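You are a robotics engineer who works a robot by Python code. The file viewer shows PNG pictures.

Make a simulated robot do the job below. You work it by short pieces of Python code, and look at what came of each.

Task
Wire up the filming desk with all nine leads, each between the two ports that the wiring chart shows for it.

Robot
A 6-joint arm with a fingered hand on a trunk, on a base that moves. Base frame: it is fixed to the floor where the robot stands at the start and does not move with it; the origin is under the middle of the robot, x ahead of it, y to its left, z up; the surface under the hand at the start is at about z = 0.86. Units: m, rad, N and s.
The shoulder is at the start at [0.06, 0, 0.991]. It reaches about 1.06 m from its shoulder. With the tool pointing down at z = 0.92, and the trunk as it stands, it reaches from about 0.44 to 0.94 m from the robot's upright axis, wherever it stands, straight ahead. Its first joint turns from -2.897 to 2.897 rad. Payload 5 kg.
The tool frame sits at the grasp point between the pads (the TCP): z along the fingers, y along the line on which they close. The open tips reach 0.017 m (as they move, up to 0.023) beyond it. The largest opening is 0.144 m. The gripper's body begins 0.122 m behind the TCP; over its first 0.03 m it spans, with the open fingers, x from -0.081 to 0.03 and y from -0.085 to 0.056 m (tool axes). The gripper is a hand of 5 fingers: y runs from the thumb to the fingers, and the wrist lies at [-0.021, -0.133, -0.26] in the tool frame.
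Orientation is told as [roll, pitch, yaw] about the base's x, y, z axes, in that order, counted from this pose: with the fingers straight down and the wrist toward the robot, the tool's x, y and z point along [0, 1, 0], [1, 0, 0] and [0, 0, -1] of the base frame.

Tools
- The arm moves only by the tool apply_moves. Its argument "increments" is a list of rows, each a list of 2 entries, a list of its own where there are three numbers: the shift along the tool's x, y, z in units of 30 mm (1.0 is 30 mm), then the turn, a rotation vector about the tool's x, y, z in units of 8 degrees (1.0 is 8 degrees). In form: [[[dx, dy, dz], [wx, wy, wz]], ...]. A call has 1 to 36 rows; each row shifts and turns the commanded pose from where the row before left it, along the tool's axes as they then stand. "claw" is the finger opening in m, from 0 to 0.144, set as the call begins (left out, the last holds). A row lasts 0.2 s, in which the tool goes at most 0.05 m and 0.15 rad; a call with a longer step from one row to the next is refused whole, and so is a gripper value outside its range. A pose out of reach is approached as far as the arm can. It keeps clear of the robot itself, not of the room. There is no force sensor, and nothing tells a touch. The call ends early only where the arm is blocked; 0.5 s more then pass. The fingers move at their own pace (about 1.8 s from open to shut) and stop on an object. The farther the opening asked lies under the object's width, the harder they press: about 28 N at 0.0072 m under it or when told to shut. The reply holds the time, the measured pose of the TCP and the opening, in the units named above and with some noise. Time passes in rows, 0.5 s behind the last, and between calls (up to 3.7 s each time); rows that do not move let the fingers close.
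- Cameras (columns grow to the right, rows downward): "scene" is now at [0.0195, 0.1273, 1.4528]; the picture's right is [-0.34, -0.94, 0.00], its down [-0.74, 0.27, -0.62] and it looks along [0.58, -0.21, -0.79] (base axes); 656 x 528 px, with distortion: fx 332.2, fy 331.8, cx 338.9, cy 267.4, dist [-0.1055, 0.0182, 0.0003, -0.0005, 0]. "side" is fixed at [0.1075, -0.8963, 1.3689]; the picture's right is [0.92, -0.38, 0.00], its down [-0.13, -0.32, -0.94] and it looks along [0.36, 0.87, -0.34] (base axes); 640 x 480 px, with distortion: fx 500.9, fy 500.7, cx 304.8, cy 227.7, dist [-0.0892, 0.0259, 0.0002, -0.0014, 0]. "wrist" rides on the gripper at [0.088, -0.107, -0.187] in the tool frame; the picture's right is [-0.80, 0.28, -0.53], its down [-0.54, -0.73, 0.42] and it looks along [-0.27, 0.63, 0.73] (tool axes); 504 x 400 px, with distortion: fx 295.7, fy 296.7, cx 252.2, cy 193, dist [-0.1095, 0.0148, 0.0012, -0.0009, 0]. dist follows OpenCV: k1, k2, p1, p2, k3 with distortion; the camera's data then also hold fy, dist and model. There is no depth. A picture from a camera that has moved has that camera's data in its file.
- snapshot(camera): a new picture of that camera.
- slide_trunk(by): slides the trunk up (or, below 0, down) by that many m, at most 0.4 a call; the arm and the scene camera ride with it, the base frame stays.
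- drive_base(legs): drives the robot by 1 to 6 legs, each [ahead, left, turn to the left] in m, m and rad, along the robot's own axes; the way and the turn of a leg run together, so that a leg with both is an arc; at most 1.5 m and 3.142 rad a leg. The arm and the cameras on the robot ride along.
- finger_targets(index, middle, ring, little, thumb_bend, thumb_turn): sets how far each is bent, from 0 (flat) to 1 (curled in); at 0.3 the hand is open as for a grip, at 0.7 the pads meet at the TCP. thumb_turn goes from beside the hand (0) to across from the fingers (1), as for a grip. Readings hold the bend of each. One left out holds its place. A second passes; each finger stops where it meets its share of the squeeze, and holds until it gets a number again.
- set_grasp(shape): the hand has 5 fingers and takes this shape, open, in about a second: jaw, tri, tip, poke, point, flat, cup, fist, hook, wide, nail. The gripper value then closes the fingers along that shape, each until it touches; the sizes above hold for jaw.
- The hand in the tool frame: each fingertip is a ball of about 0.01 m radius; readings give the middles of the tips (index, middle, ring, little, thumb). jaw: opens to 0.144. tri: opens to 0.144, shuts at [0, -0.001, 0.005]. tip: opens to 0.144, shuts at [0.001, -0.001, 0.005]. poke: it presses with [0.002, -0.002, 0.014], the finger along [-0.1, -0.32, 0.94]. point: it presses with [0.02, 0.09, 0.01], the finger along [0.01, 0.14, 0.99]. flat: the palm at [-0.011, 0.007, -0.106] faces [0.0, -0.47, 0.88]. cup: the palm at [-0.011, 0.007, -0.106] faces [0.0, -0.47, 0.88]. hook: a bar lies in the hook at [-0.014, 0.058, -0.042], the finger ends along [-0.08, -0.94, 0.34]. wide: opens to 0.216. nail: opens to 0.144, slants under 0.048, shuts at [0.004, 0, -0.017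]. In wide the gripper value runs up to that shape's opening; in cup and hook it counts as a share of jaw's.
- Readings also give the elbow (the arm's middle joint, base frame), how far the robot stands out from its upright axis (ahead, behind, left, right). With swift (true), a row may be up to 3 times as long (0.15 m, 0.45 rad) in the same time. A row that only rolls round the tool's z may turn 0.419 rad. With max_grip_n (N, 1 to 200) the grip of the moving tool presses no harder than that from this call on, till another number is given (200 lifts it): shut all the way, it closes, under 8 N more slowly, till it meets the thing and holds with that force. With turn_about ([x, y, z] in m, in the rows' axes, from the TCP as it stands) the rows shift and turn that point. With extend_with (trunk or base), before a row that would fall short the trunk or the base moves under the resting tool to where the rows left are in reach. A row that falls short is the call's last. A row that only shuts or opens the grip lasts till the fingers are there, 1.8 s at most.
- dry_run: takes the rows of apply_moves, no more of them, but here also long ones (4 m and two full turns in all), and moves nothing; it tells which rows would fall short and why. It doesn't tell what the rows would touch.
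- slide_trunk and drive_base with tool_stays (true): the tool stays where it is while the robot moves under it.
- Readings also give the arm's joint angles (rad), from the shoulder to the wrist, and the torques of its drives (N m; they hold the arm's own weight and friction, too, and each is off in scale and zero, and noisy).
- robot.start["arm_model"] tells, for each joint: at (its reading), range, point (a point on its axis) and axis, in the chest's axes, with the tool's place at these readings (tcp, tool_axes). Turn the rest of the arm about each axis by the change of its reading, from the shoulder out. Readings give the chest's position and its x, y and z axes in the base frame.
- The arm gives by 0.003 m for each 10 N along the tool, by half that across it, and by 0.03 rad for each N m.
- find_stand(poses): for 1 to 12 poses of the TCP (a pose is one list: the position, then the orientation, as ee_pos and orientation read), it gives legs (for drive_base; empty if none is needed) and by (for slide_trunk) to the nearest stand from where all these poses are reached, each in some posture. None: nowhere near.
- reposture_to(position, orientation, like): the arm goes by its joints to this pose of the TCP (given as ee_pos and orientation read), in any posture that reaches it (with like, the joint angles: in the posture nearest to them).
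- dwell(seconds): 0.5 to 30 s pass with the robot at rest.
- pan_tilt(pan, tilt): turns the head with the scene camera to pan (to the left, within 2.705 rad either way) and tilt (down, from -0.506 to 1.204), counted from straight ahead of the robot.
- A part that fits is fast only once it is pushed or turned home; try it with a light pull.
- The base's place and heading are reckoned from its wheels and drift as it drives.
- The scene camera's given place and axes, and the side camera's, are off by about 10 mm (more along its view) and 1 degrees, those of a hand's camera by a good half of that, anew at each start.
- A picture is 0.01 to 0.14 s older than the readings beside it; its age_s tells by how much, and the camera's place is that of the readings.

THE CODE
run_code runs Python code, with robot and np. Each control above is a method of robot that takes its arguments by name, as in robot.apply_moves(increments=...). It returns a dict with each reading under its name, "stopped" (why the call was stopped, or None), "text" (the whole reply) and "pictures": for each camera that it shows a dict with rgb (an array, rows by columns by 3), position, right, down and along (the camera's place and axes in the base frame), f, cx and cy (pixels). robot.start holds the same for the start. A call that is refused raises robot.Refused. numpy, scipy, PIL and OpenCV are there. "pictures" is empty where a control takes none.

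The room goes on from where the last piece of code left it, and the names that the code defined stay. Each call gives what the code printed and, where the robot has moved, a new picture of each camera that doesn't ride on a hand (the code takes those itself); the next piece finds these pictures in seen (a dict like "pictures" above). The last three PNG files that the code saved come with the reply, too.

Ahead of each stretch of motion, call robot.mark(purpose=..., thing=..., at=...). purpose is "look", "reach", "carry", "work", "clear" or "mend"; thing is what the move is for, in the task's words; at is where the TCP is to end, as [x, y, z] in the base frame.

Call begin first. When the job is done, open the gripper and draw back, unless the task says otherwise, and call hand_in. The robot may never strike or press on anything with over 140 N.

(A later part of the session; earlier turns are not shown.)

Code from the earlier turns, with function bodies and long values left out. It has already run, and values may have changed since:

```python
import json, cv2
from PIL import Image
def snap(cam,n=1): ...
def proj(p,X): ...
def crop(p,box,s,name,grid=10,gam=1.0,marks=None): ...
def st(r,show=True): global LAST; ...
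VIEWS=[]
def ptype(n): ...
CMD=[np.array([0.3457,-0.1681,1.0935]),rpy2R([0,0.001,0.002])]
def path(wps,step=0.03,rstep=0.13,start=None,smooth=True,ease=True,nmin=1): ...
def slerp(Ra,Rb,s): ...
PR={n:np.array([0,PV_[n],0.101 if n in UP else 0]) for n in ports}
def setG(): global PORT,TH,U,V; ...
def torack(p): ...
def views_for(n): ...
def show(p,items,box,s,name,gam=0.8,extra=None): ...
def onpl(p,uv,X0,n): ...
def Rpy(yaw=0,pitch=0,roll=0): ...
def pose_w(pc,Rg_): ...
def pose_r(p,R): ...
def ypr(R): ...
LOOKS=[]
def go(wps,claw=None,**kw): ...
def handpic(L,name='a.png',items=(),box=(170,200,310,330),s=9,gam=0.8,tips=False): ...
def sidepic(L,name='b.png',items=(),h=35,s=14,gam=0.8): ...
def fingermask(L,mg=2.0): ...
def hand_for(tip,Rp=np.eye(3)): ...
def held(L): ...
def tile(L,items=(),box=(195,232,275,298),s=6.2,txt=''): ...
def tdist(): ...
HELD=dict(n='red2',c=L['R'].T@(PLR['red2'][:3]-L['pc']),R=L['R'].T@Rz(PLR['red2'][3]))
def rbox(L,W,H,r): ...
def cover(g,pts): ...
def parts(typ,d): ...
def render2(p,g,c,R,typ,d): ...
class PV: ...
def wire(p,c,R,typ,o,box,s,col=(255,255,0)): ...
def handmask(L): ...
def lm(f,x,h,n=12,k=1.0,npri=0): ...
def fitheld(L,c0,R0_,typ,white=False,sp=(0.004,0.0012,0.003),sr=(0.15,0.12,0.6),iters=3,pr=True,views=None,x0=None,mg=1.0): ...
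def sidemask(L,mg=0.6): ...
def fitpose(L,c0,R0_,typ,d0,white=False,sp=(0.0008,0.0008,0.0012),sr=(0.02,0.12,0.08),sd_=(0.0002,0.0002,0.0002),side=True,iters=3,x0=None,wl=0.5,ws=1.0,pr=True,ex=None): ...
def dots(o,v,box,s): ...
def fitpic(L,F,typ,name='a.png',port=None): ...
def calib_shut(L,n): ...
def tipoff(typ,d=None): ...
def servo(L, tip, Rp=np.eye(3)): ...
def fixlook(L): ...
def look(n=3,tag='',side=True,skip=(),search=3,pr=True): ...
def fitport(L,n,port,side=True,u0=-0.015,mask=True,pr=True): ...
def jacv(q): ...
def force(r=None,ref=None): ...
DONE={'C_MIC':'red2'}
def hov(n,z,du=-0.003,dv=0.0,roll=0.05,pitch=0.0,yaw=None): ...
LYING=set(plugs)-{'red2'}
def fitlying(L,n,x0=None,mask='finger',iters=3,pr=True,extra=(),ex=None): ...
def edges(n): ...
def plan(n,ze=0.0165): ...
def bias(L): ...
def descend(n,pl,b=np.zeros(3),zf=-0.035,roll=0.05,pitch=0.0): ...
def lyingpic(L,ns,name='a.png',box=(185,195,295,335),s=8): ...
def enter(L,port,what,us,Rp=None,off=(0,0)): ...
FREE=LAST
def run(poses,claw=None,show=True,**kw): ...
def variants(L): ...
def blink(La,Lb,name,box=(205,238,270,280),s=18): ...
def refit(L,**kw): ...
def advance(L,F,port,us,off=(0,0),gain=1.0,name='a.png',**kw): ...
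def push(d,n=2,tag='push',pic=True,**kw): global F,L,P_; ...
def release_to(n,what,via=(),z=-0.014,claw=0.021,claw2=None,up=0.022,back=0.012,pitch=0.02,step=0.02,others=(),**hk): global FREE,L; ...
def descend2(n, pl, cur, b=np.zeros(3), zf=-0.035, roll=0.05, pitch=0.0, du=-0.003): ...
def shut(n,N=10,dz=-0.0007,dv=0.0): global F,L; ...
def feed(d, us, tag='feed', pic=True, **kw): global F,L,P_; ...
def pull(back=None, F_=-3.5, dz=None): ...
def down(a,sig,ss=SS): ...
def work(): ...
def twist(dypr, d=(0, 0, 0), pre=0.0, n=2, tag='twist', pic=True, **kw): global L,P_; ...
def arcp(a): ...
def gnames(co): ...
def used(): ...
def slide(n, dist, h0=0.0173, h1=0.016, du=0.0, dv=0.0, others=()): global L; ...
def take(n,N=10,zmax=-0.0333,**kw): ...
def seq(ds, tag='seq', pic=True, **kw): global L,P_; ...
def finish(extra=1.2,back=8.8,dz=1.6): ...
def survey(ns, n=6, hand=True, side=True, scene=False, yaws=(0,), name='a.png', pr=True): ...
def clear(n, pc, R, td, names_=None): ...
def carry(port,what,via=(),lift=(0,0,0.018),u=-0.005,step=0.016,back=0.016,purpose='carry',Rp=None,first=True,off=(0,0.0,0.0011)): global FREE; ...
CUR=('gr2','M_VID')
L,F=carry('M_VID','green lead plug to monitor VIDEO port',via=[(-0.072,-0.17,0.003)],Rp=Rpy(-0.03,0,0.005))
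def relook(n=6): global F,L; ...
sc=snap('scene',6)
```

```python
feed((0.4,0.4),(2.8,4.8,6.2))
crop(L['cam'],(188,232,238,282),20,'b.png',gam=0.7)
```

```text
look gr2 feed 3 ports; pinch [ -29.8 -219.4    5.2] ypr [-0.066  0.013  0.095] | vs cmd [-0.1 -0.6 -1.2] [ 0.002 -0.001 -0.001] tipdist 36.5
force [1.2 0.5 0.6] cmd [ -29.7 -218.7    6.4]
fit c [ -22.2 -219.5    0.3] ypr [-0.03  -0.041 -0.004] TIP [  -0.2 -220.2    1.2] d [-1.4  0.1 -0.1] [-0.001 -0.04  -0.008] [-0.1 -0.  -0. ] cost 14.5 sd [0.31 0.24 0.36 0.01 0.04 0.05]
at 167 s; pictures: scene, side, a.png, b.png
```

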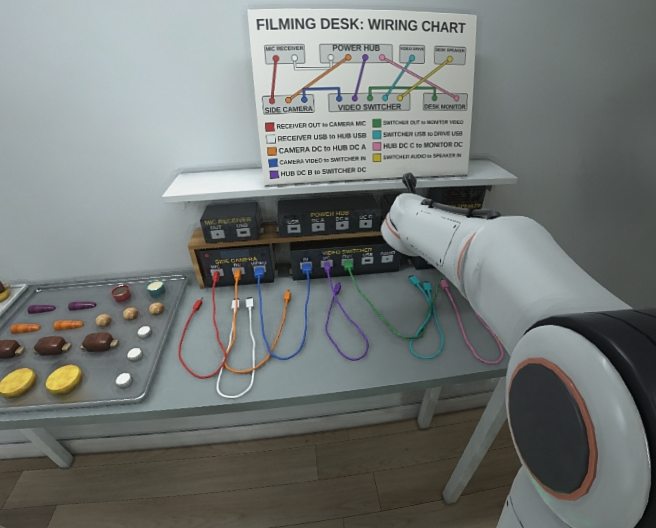

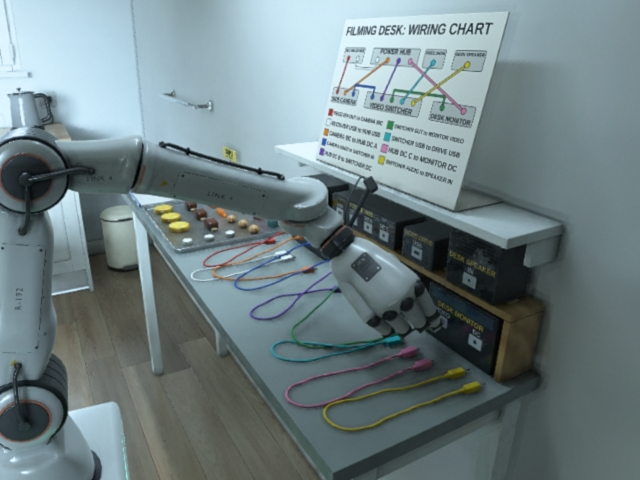

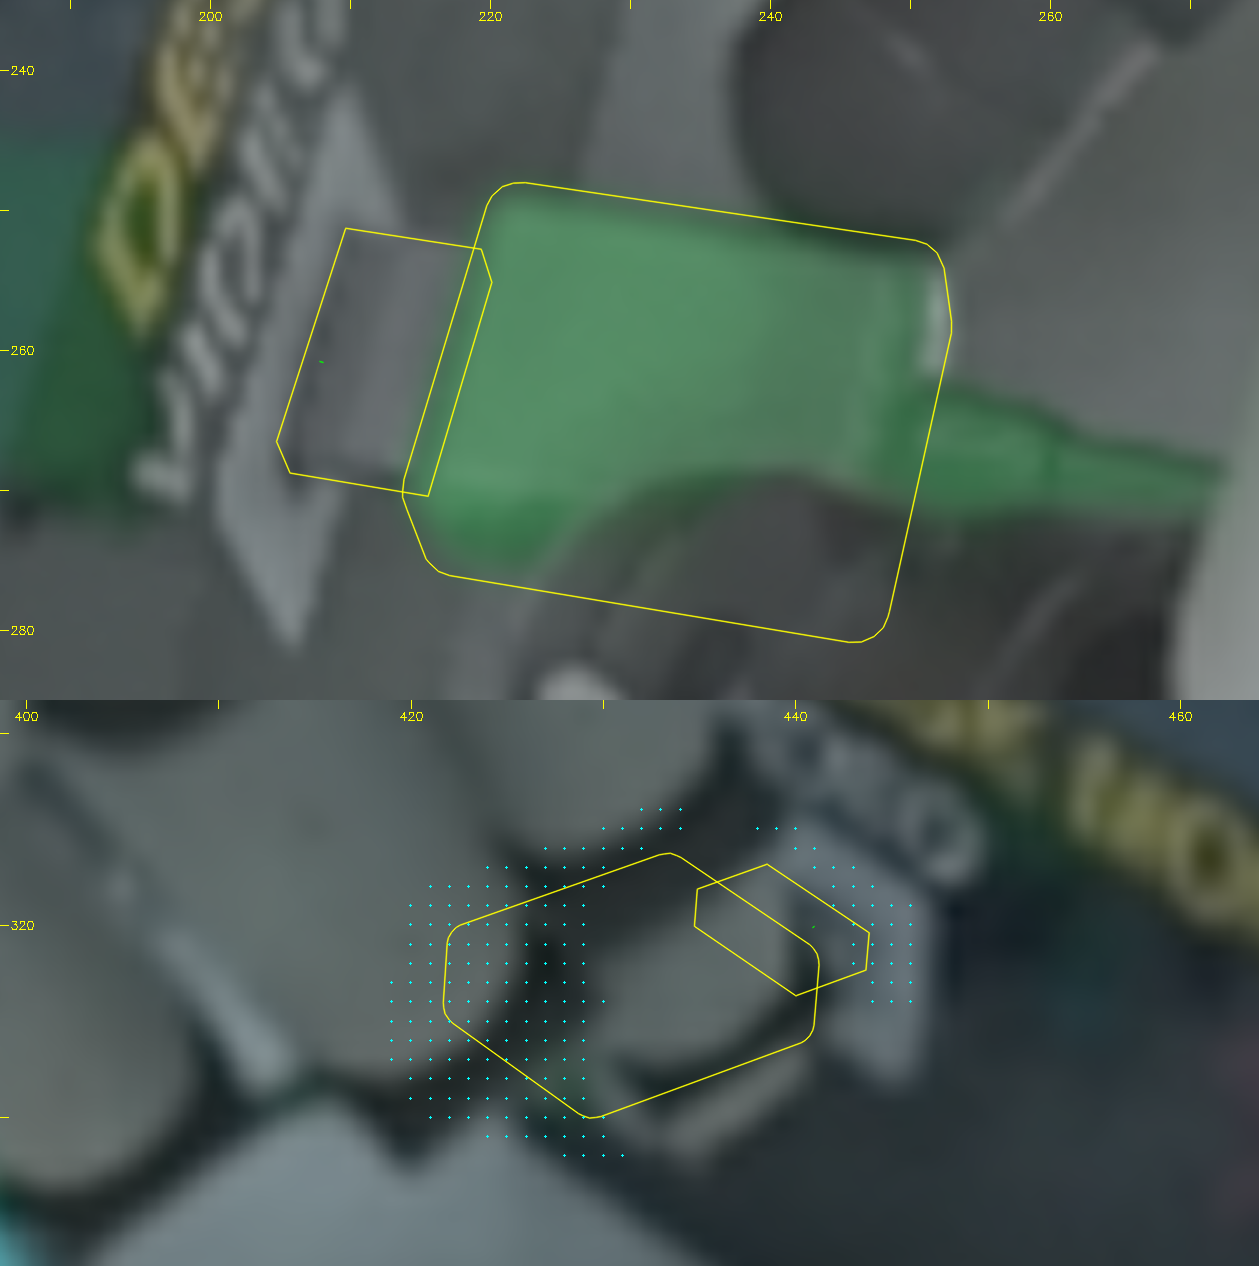

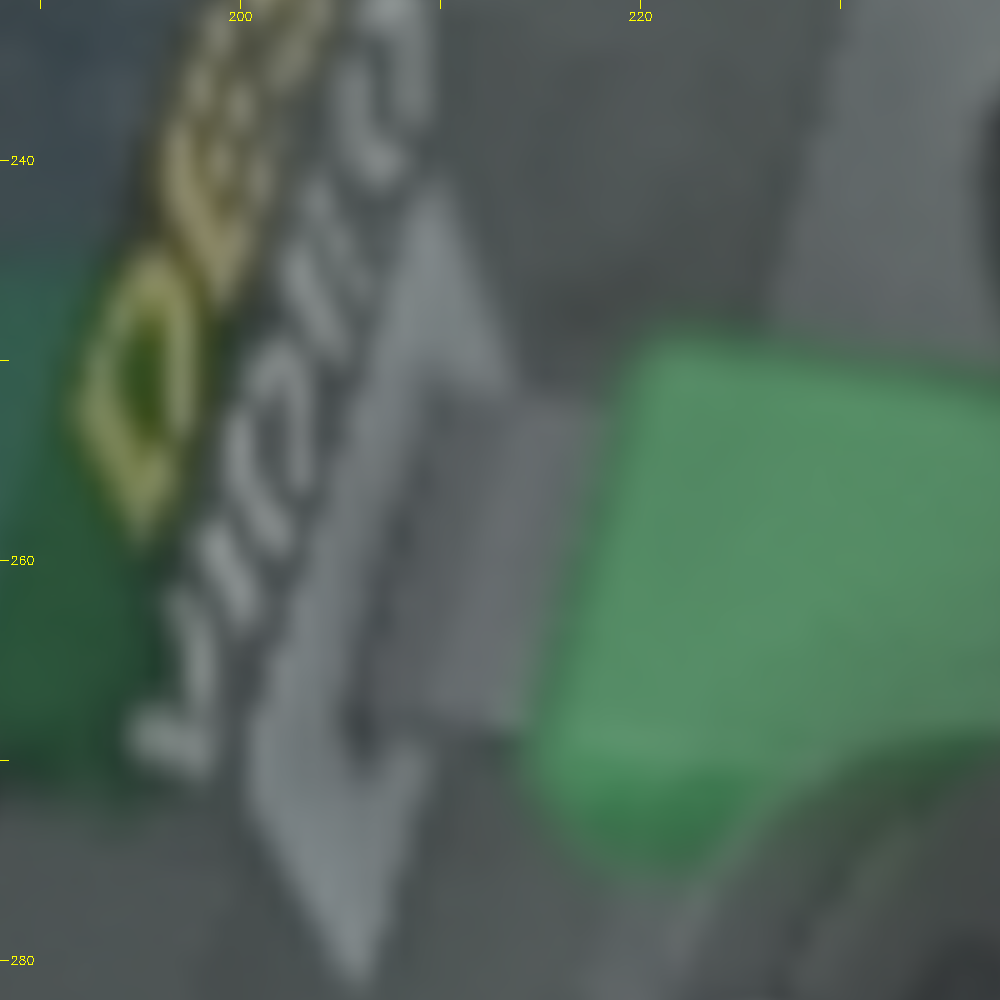

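```python
work();seq([(0.8,0.5,0),(2.5,0.5,0.1),(4.2,0.5,0.0)],claw=0.0,max_grip_n=14)
```

```text
look gr2 seq 3 ports; pinch [ -27.3 -219.3    5.7] ypr [-0.067  0.014  0.095] | vs cmd [-1.8 -1.  -0.7] [-0.    -0.001 -0.001] tipdist 36.3
force [ 7.3 -0.7 -1.2] cmd [ -25.5 -218.2    6.4]
in port M_VID gap mm 6.75 ypr [-0.002 -0.025 -0.008] off [-0.  0.] cost 9.2
plug in hand mm [ 6.8 -0.7 -6. ]
at 168 s; pictures: scene, side, a.png
```

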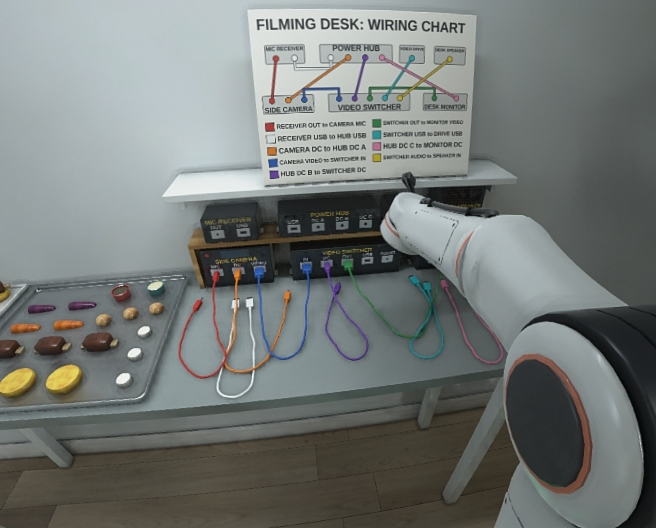

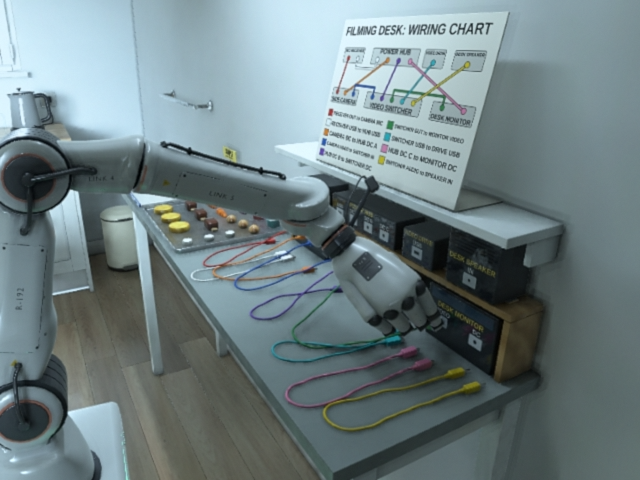

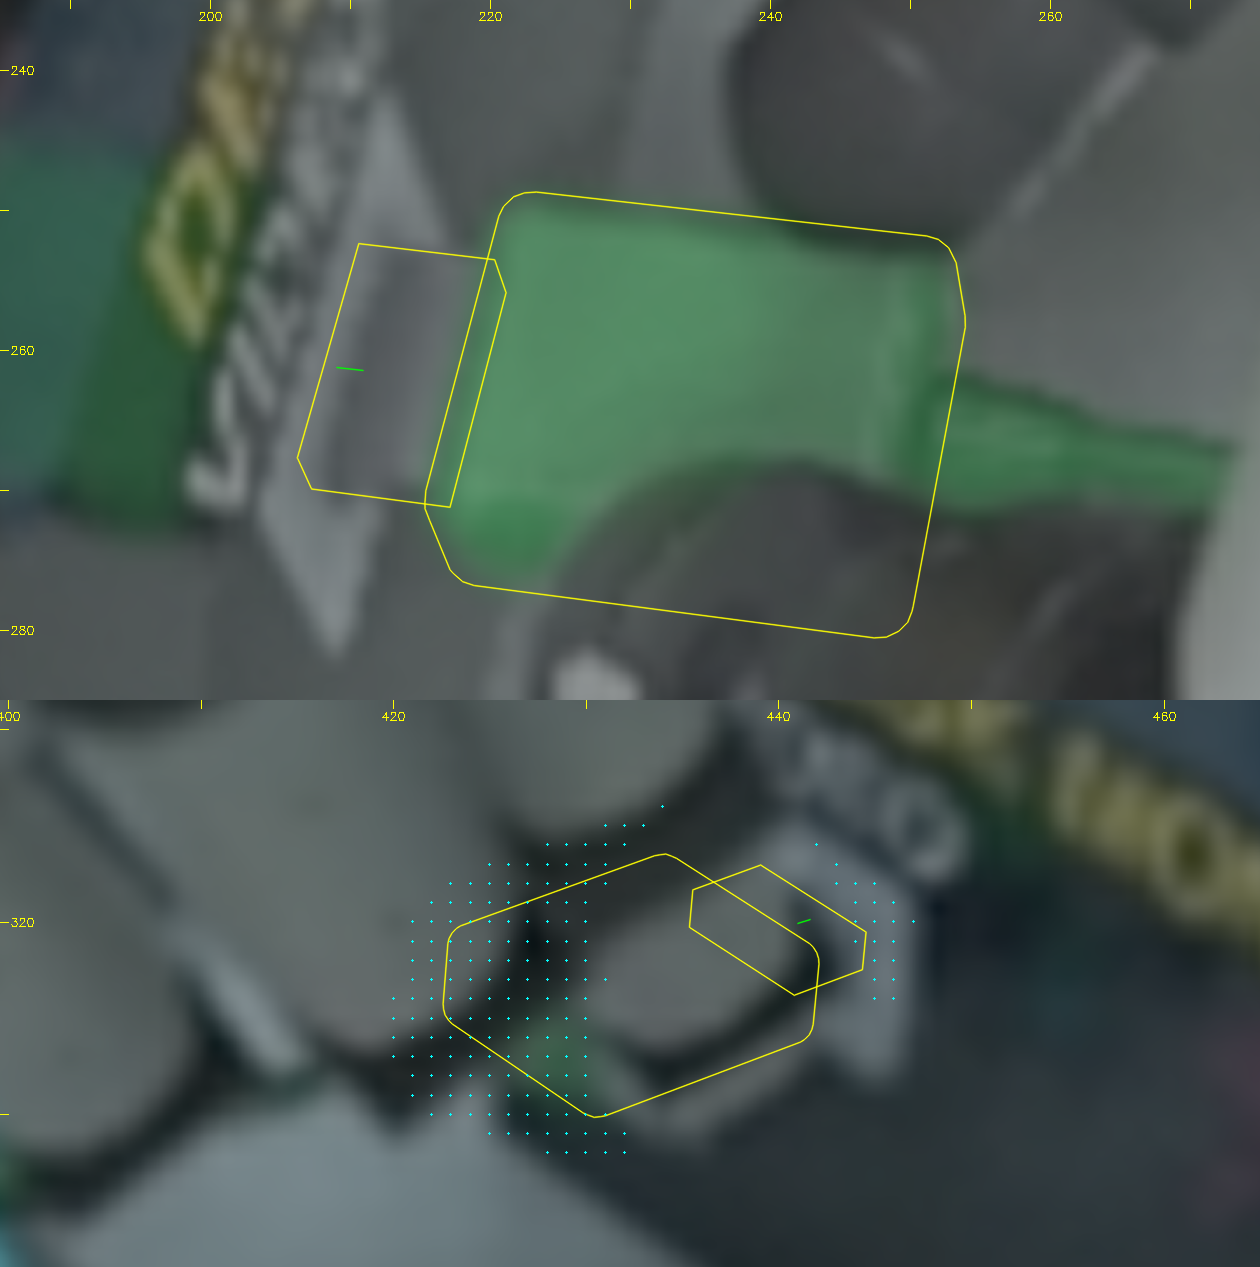

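```python
push((2.3,0.6,-0.1),n=2,claw=0.0,max_grip_n=18)
```

```text
look gr2 push 3 ports; pinch [ -26.7 -219.2    6. ] ypr [-0.069  0.014  0.096] | vs cmd [-3.5 -1.5 -0.3] [-0.002 -0.    -0.   ] tipdist 35.0
force [11.2  0.6 -1.7] cmd [ -23.2 -217.6    6.3]
in port M_VID gap mm 6.64 ypr [ 0.005 -0.014 -0.007] off [-0.  0.] cost 9.1
plug in hand mm [ 6.3 -0.9 -6.2]
at 168 s; pictures: scene, side, a.png
```

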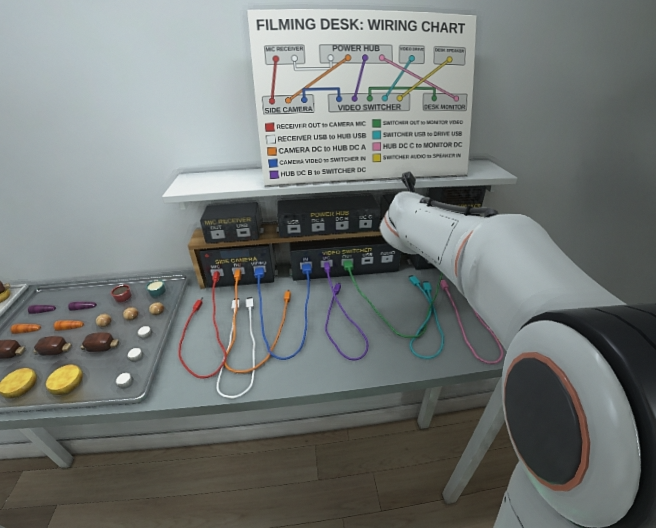

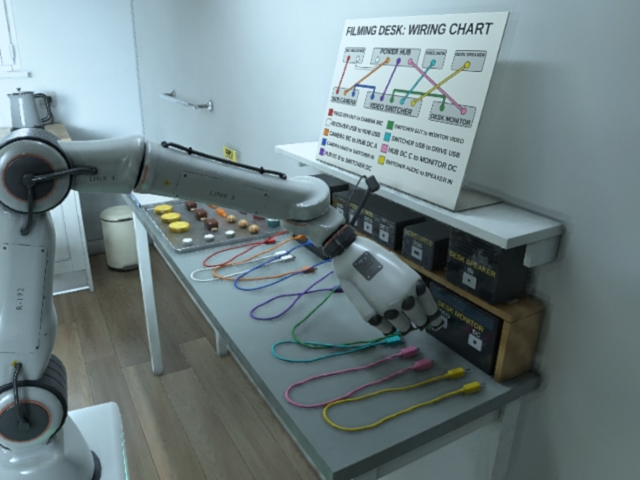

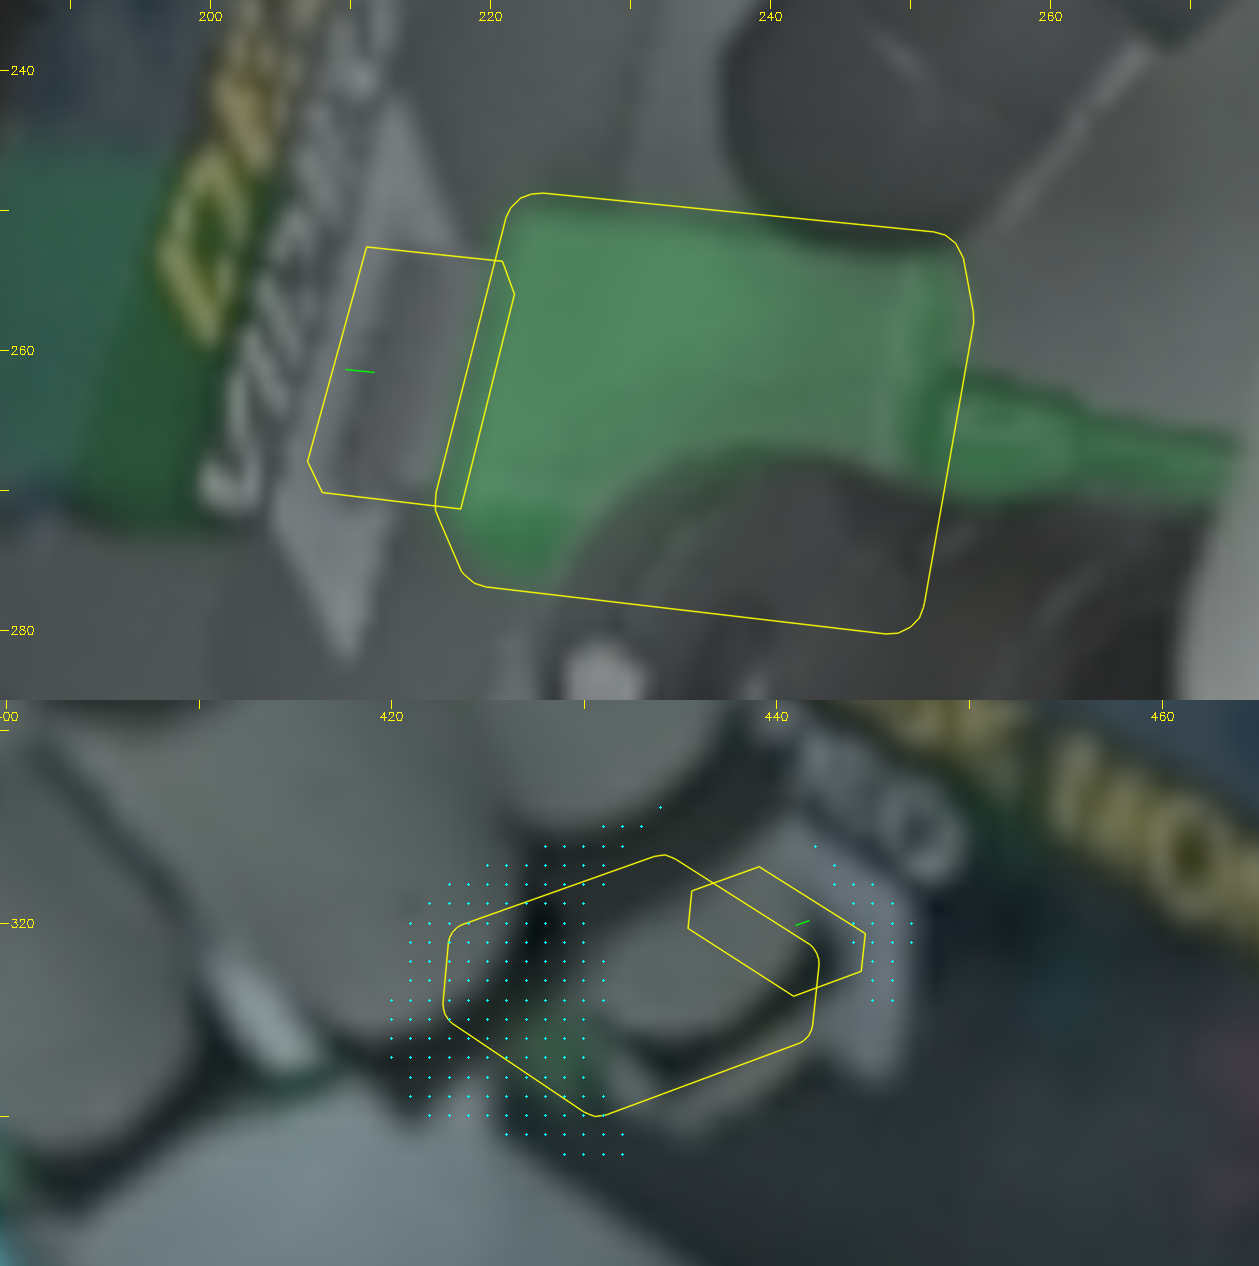

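```python
seq([(-2.5,-0.1,0.3),(-5,-0.2,0.8),(-5,-0.2,1.4),(-4,-0.2,1.6),(-2.8,-0.2,1.5),(-1.6,-0.1,1.1),(-0.4,0,0.6)])
```

```text
look gr2 seq 3 ports; pinch [ -27.2 -219.     6.2] ypr [-0.067  0.014  0.096] | vs cmd [-3.6 -1.4 -0.7] [ 0. -0.  0.] tipdist 35.3
force [ 7.1  0.3 -0.2] cmd [ -23.6 -217.6    6.9]
in port M_VID gap mm 6.77 ypr [-0.001 -0.011 -0.006] off [0. 0.] cost 8.2
plug in hand mm [ 6.7 -0.9 -6.4]
at 170 s; pictures: scene, side, a.png
```

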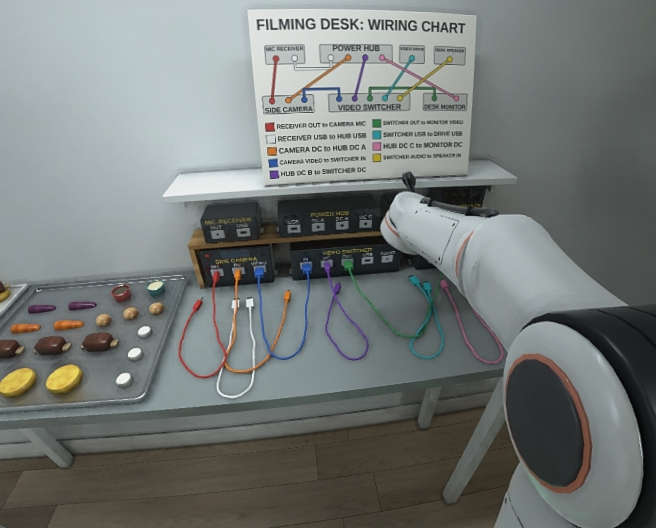

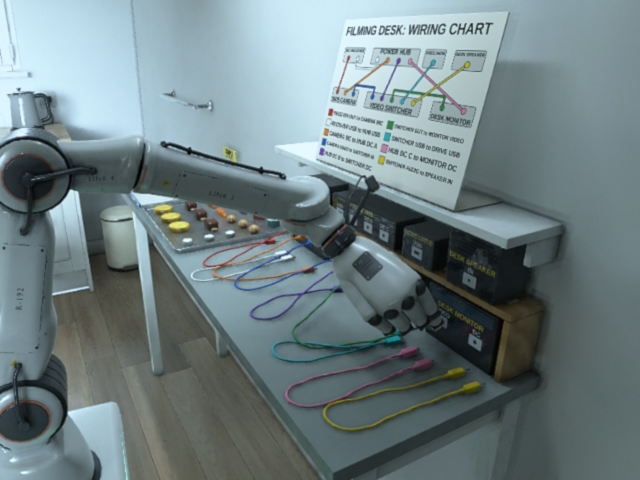

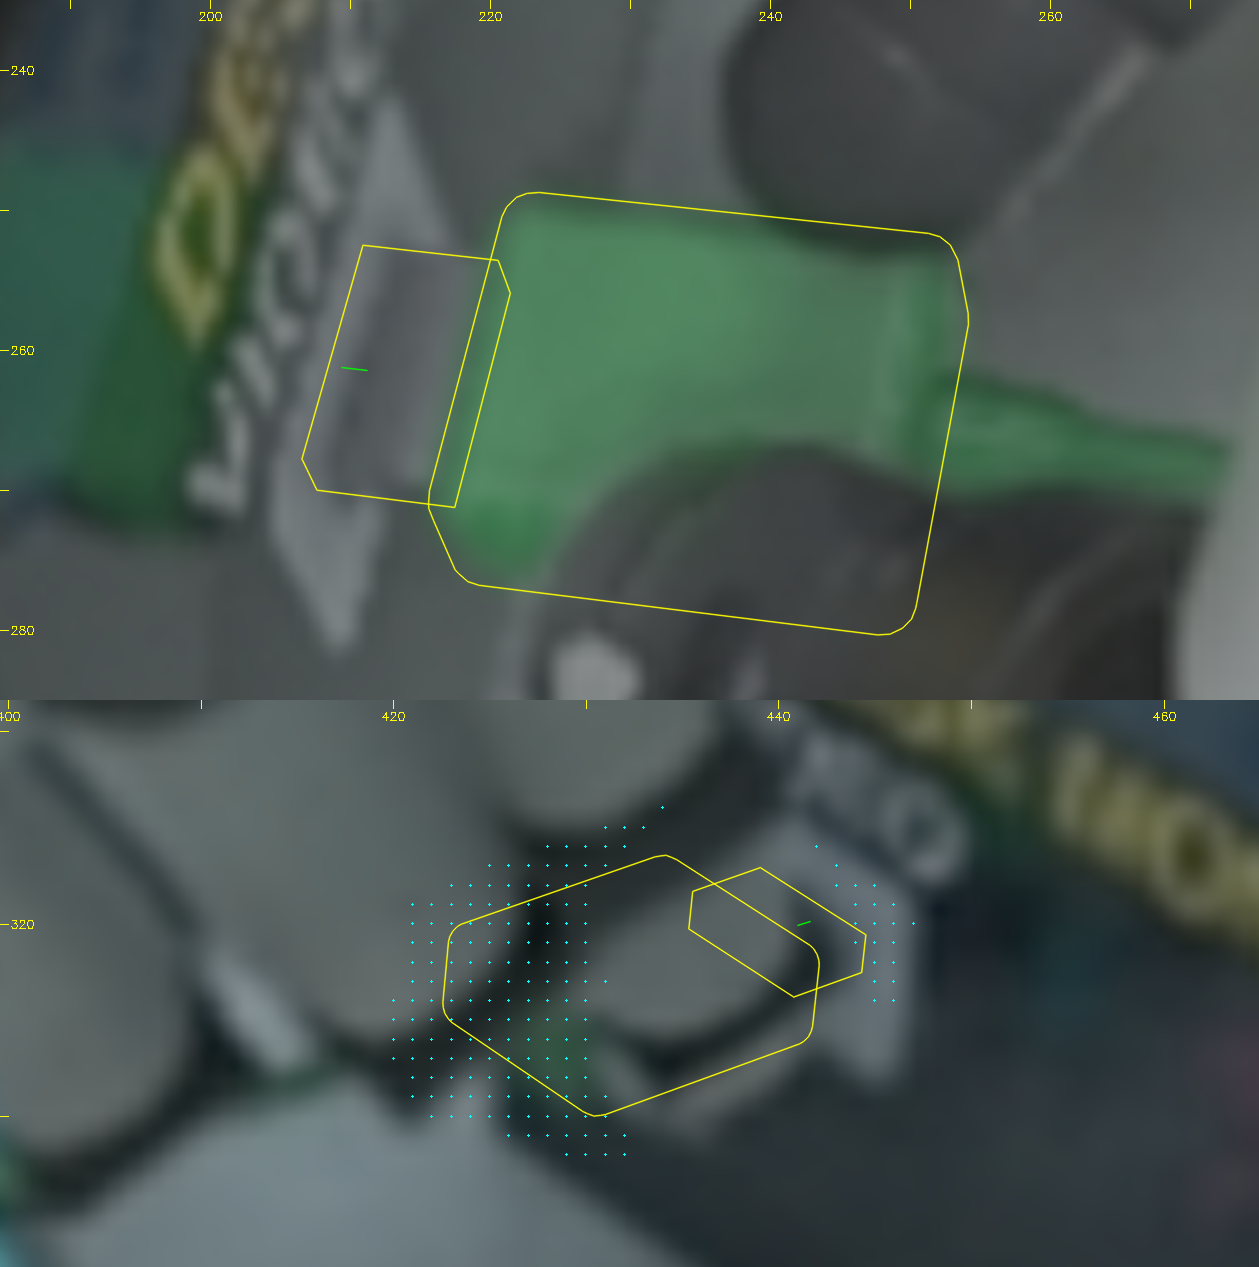

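```python
def rect(l,port,z=0.002,ur=(-0.024,0.004),vr=0.014,s=16):
    # the hand camera's picture laid on the horizontal plane through the blade's top
    uu,vv=np.meshgrid(np.arange(ur[1],ur[0],-0.001/s),np.arange(-vr,vr,0.001/s))
    X=np.stack([uu,vv,np.full_like(uu,z)],-1).reshape(-1,3)+PR[port]
    m=proj(l['cam'],X).reshape(uu.shape+(2,)).astype(np.float32)
    o=cv2.remap(np.clip(l['cam']['rgb'],0,255).astype(np.float32),m[...,0],m[...,1],cv2.INTER_CUBIC)
    o=np.clip((o-15)*2.3,0,255).astype(np.uint8).copy()
    for v_ in(-0.007,0.007): y_=int((v_+vr)*1000*s);cv2.line(o,(0,y_),(int(0.012*1000*s),y_),(255,255,0),1)
    x_=int(ur[1]*1000*s);cv2.line(o,(x_,0),(x_,30),(0,255,0),1)
    return o
PM=dict(bl1='C_VID',bl2='W_IN',gr1='W_OUT',gr2='M_VID')
ims=[]
for i_,l_ in enumerate(LOOKS):
    t_=l_['tag'].split()
    if t_ and t_[0] in PM and len(t_)>1 and t_[1] in('feed','push','twist','seq','level') and l_['pc'][0]<-0.018:
        o=rect(l_,PM[t_[0]],ur=(-0.014,0.004));cv2.putText(o,f"{i_} {l_['tag']} {l_['pc'][0]*1000:.1f}",(4,16),0,0.5,(255,255,255),1);ims.append(o)
print(len(ims))
while len(ims)%6: ims.append(ims[0]*0)
Image.fromarray(np.vstack([np.hstack(ims[i:i+6]) for i in range(0,len(ims),6)])).save('a.png')
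```

```text
21
at 170 s; pictures: a.png
```

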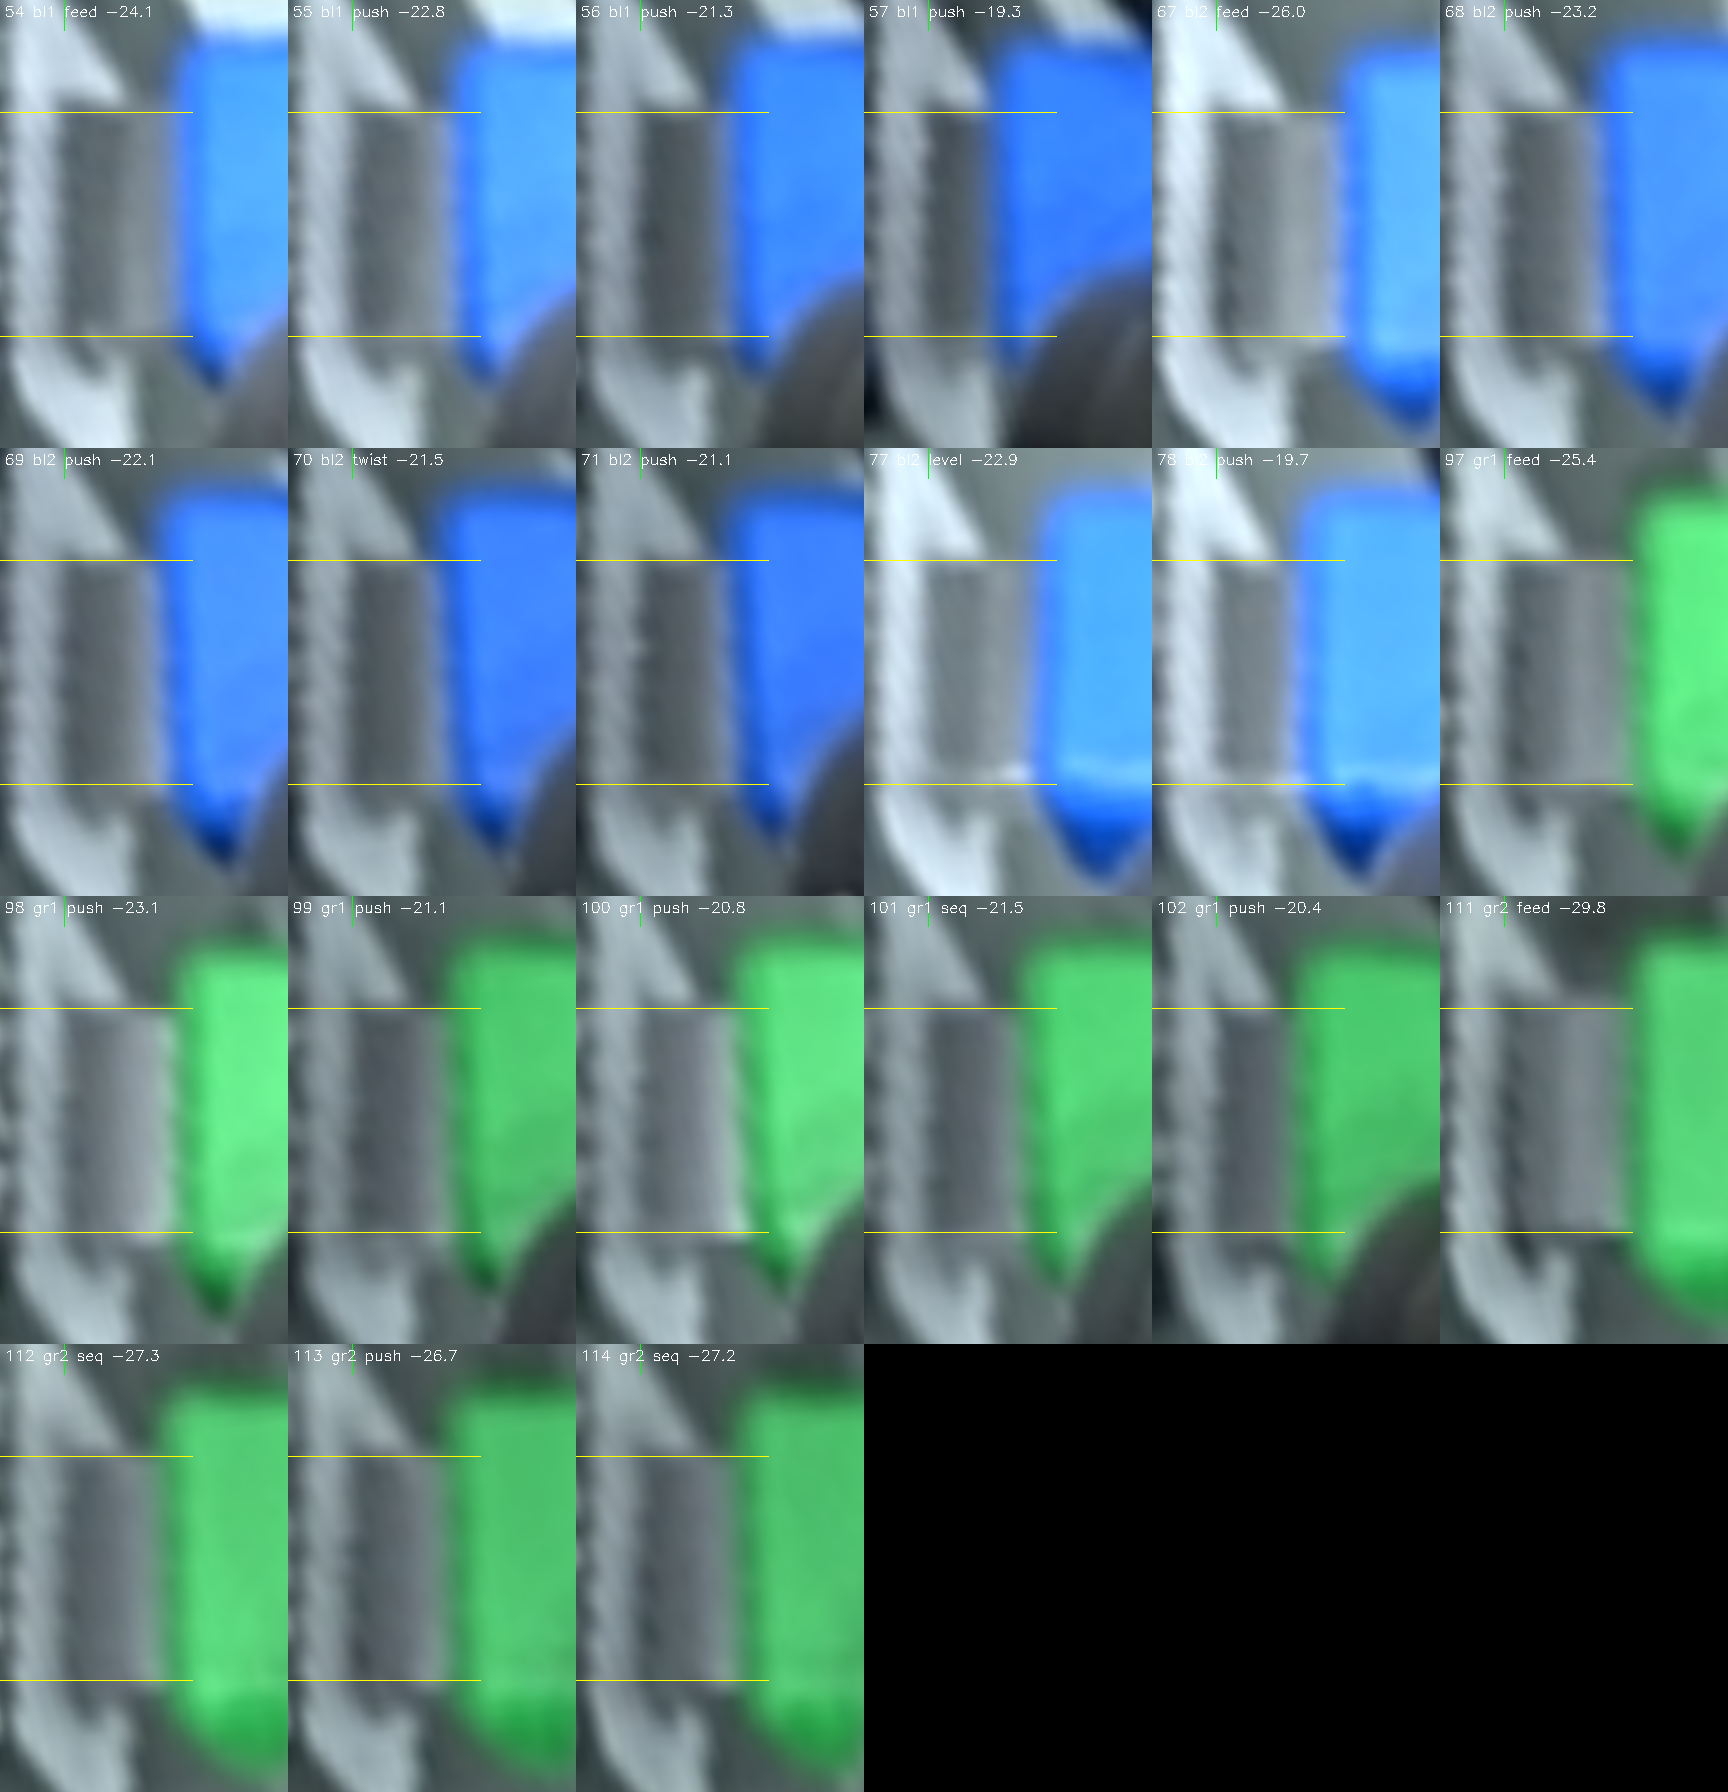

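```python
seq([(-2.5,0.2,-0.2),(-3.5,0.8,-0.3),(-2.5,1.1,-0.4),(-1,1.1,-0.5),(0.5,1.0,-0.7),(1.8,0.9,-0.9)])
```

```text
look gr2 seq 2 ports; pinch [ -21.9 -217.4    5.3] ypr [-0.065  0.012  0.097] | vs cmd [-0.2 -0.7 -0.7] [ 0.003 -0.003  0.   ] tipdist 19.3
force [ 0.5 -0.   0.9] cmd [ -21.8 -216.7    6. ]
in port M_VID gap mm 5.39 ypr [ 0.017 -0.106  0.006] off [ 0.  -0.2] cost 15.8
plug in hand mm [ 2.9 -2.8 -7. ]
at 172 s; pictures: scene, side, a.png
```

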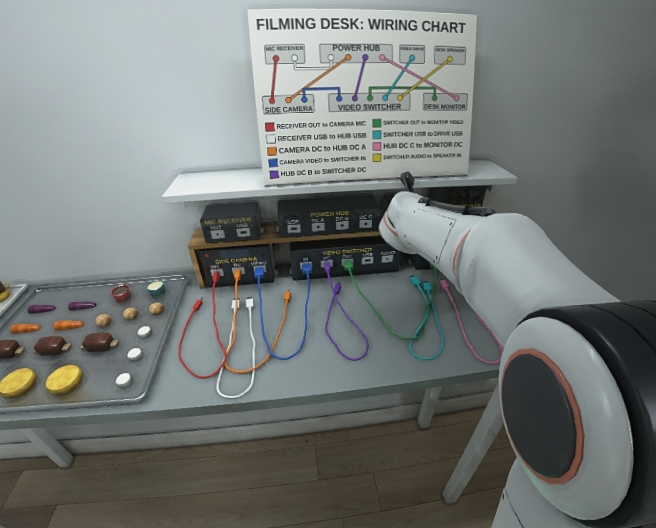

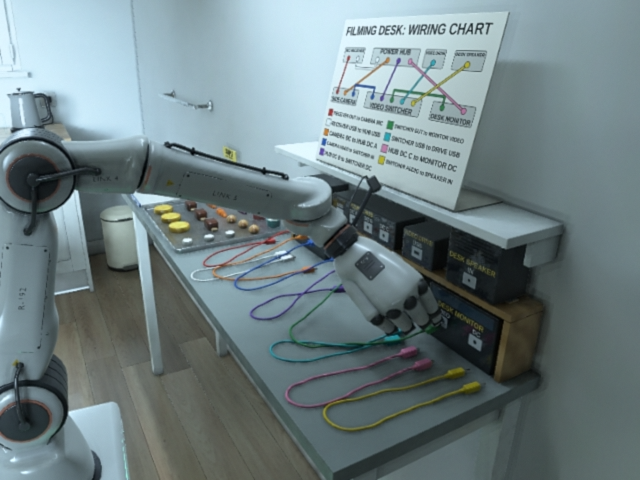

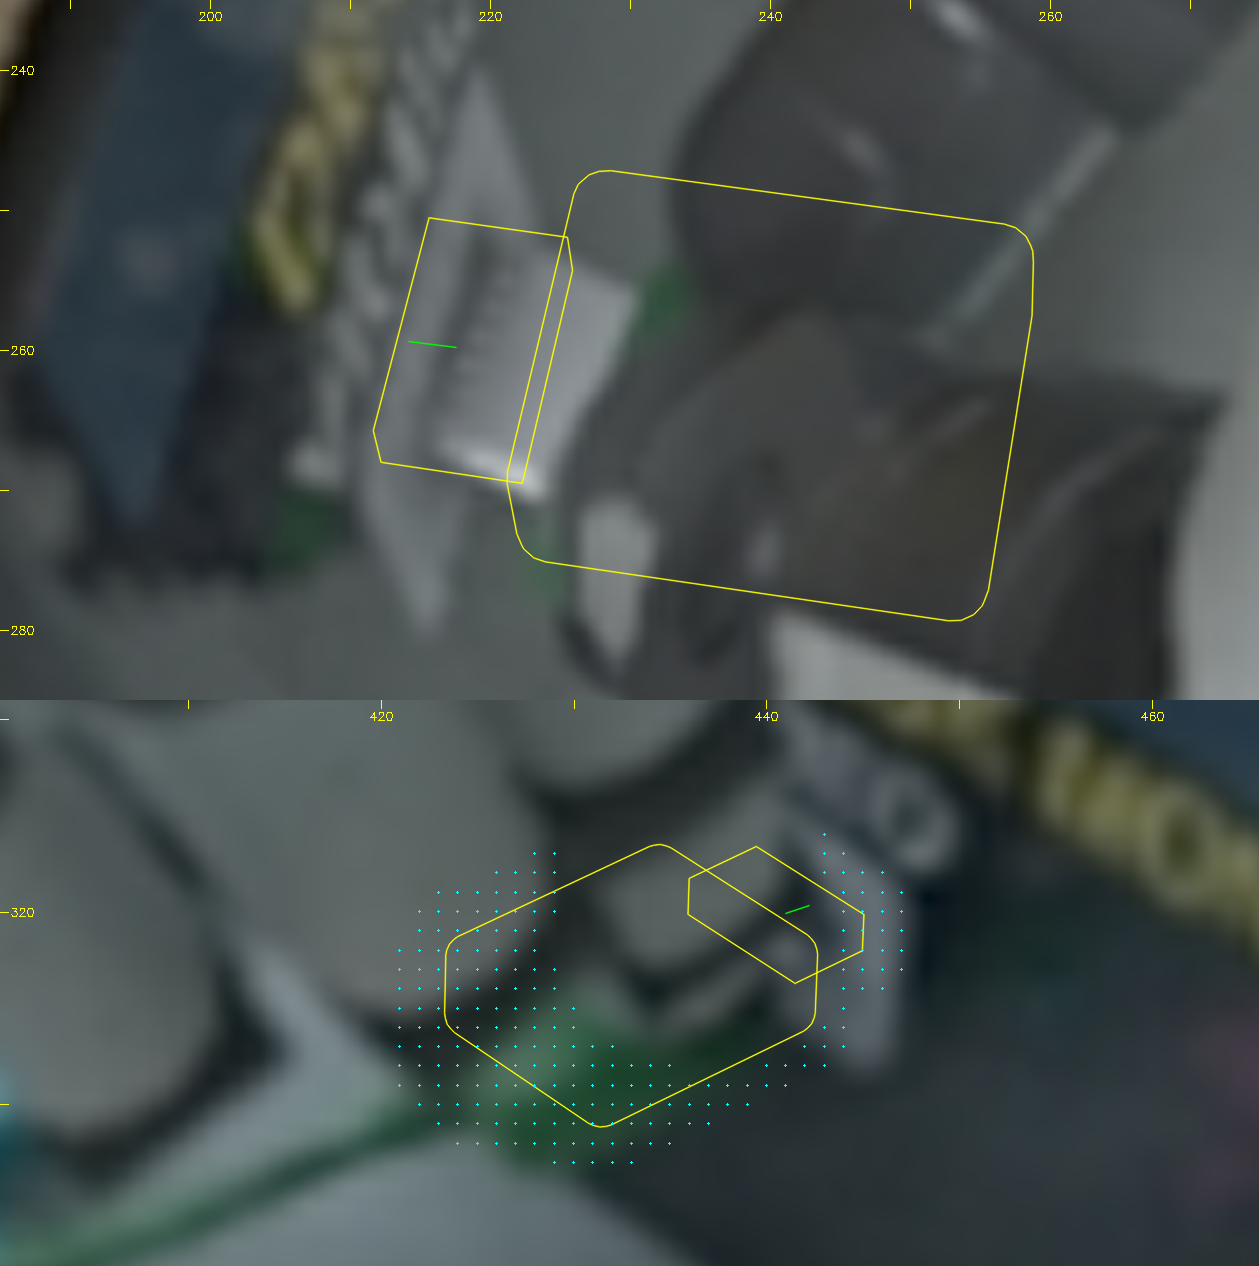

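```python
cp,cR=pose_r(*CMD);R2=Rpy(-0.05,0.012,0.045)
robot.mark(purpose='mend',thing='regrip green plug at monitor VIDEO port',at=pose_w(np.array([-0.0245,-0.219,-0.011]),R2)[0].tolist())
run([pose_w(cp+[-0.001,-0.001,0.0008],slerp(cR,R2,0.4)),pose_w(cp+[-0.003,-0.002,0.0008],R2)],claw=0.030,max_grip_n=20,show=False)
def hang(th=0.45,F0=None,pic=True):
    global L,F
    n,port=CUR;typ=ptype(n);d=HELD['d']
    L=look(tag=n+' hanging',n=4,skip=tuple(DONE)+(port,));print(force())
    if F0 is None:
        Rq=Rpy(0,-th,0);F0=dict(c=PR[port]+[0.0,0,0.0005]-Rq@tipoff(typ),R=Rq)
    for it_ in range(2):
        F=fitpose(L,F0['c'],F0['R'],typ,d,white=n[:2]=='wh',sp=(0.003,0.003,0.002),sr=(0.1,0.2,0.05),sd_=(0.0002,0.0002,0.0001));F0=F
    print('tips in plug frame',(((L['tips']-F['c'])@F['R'])*1000).round(1).tolist())
    if pic: fitpic(L,F,typ,port=port)
hang()
```

```text
look gr2 hanging 1 ports; pinch [ -24.4 -218.9    5.1] ypr [-0.048  0.012  0.048] | vs cmd [ 0.4 -0.2 -1.7] [0.002 0.    0.003] tipdist 49.3
[-1.2  0.   1.7]
fit c [ -15.8 -218.4   -7.3] ypr [ 0.195 -0.991 -0.121] TIP [  -3.9 -216.    11.2] d [ 3.3  1.2 -0.4] [ 0.125 -0.546 -0.022] [0.1 0.1 0. ] cost 62.2 sd [0.33 0.52 0.75 0.03 0.03 0.04]
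fit c [ -13.9 -217.5   -9.8] ypr [ 0.239 -1.089 -0.2  ] TIP [  -3.9 -215.1    9.9] d [ 1.9  1.  -2.9] [ 0.008 -0.101 -0.042] [0.  0.1 0. ] cost 55.1 sd [0.37 0.52 0.8  0.03 0.03 0.04]
tips in plug frame [[5.2, -27.0, 18.5], [12.6, 21.5, 14.3]]
at 173 s; pictures: scene, side, a.png
```

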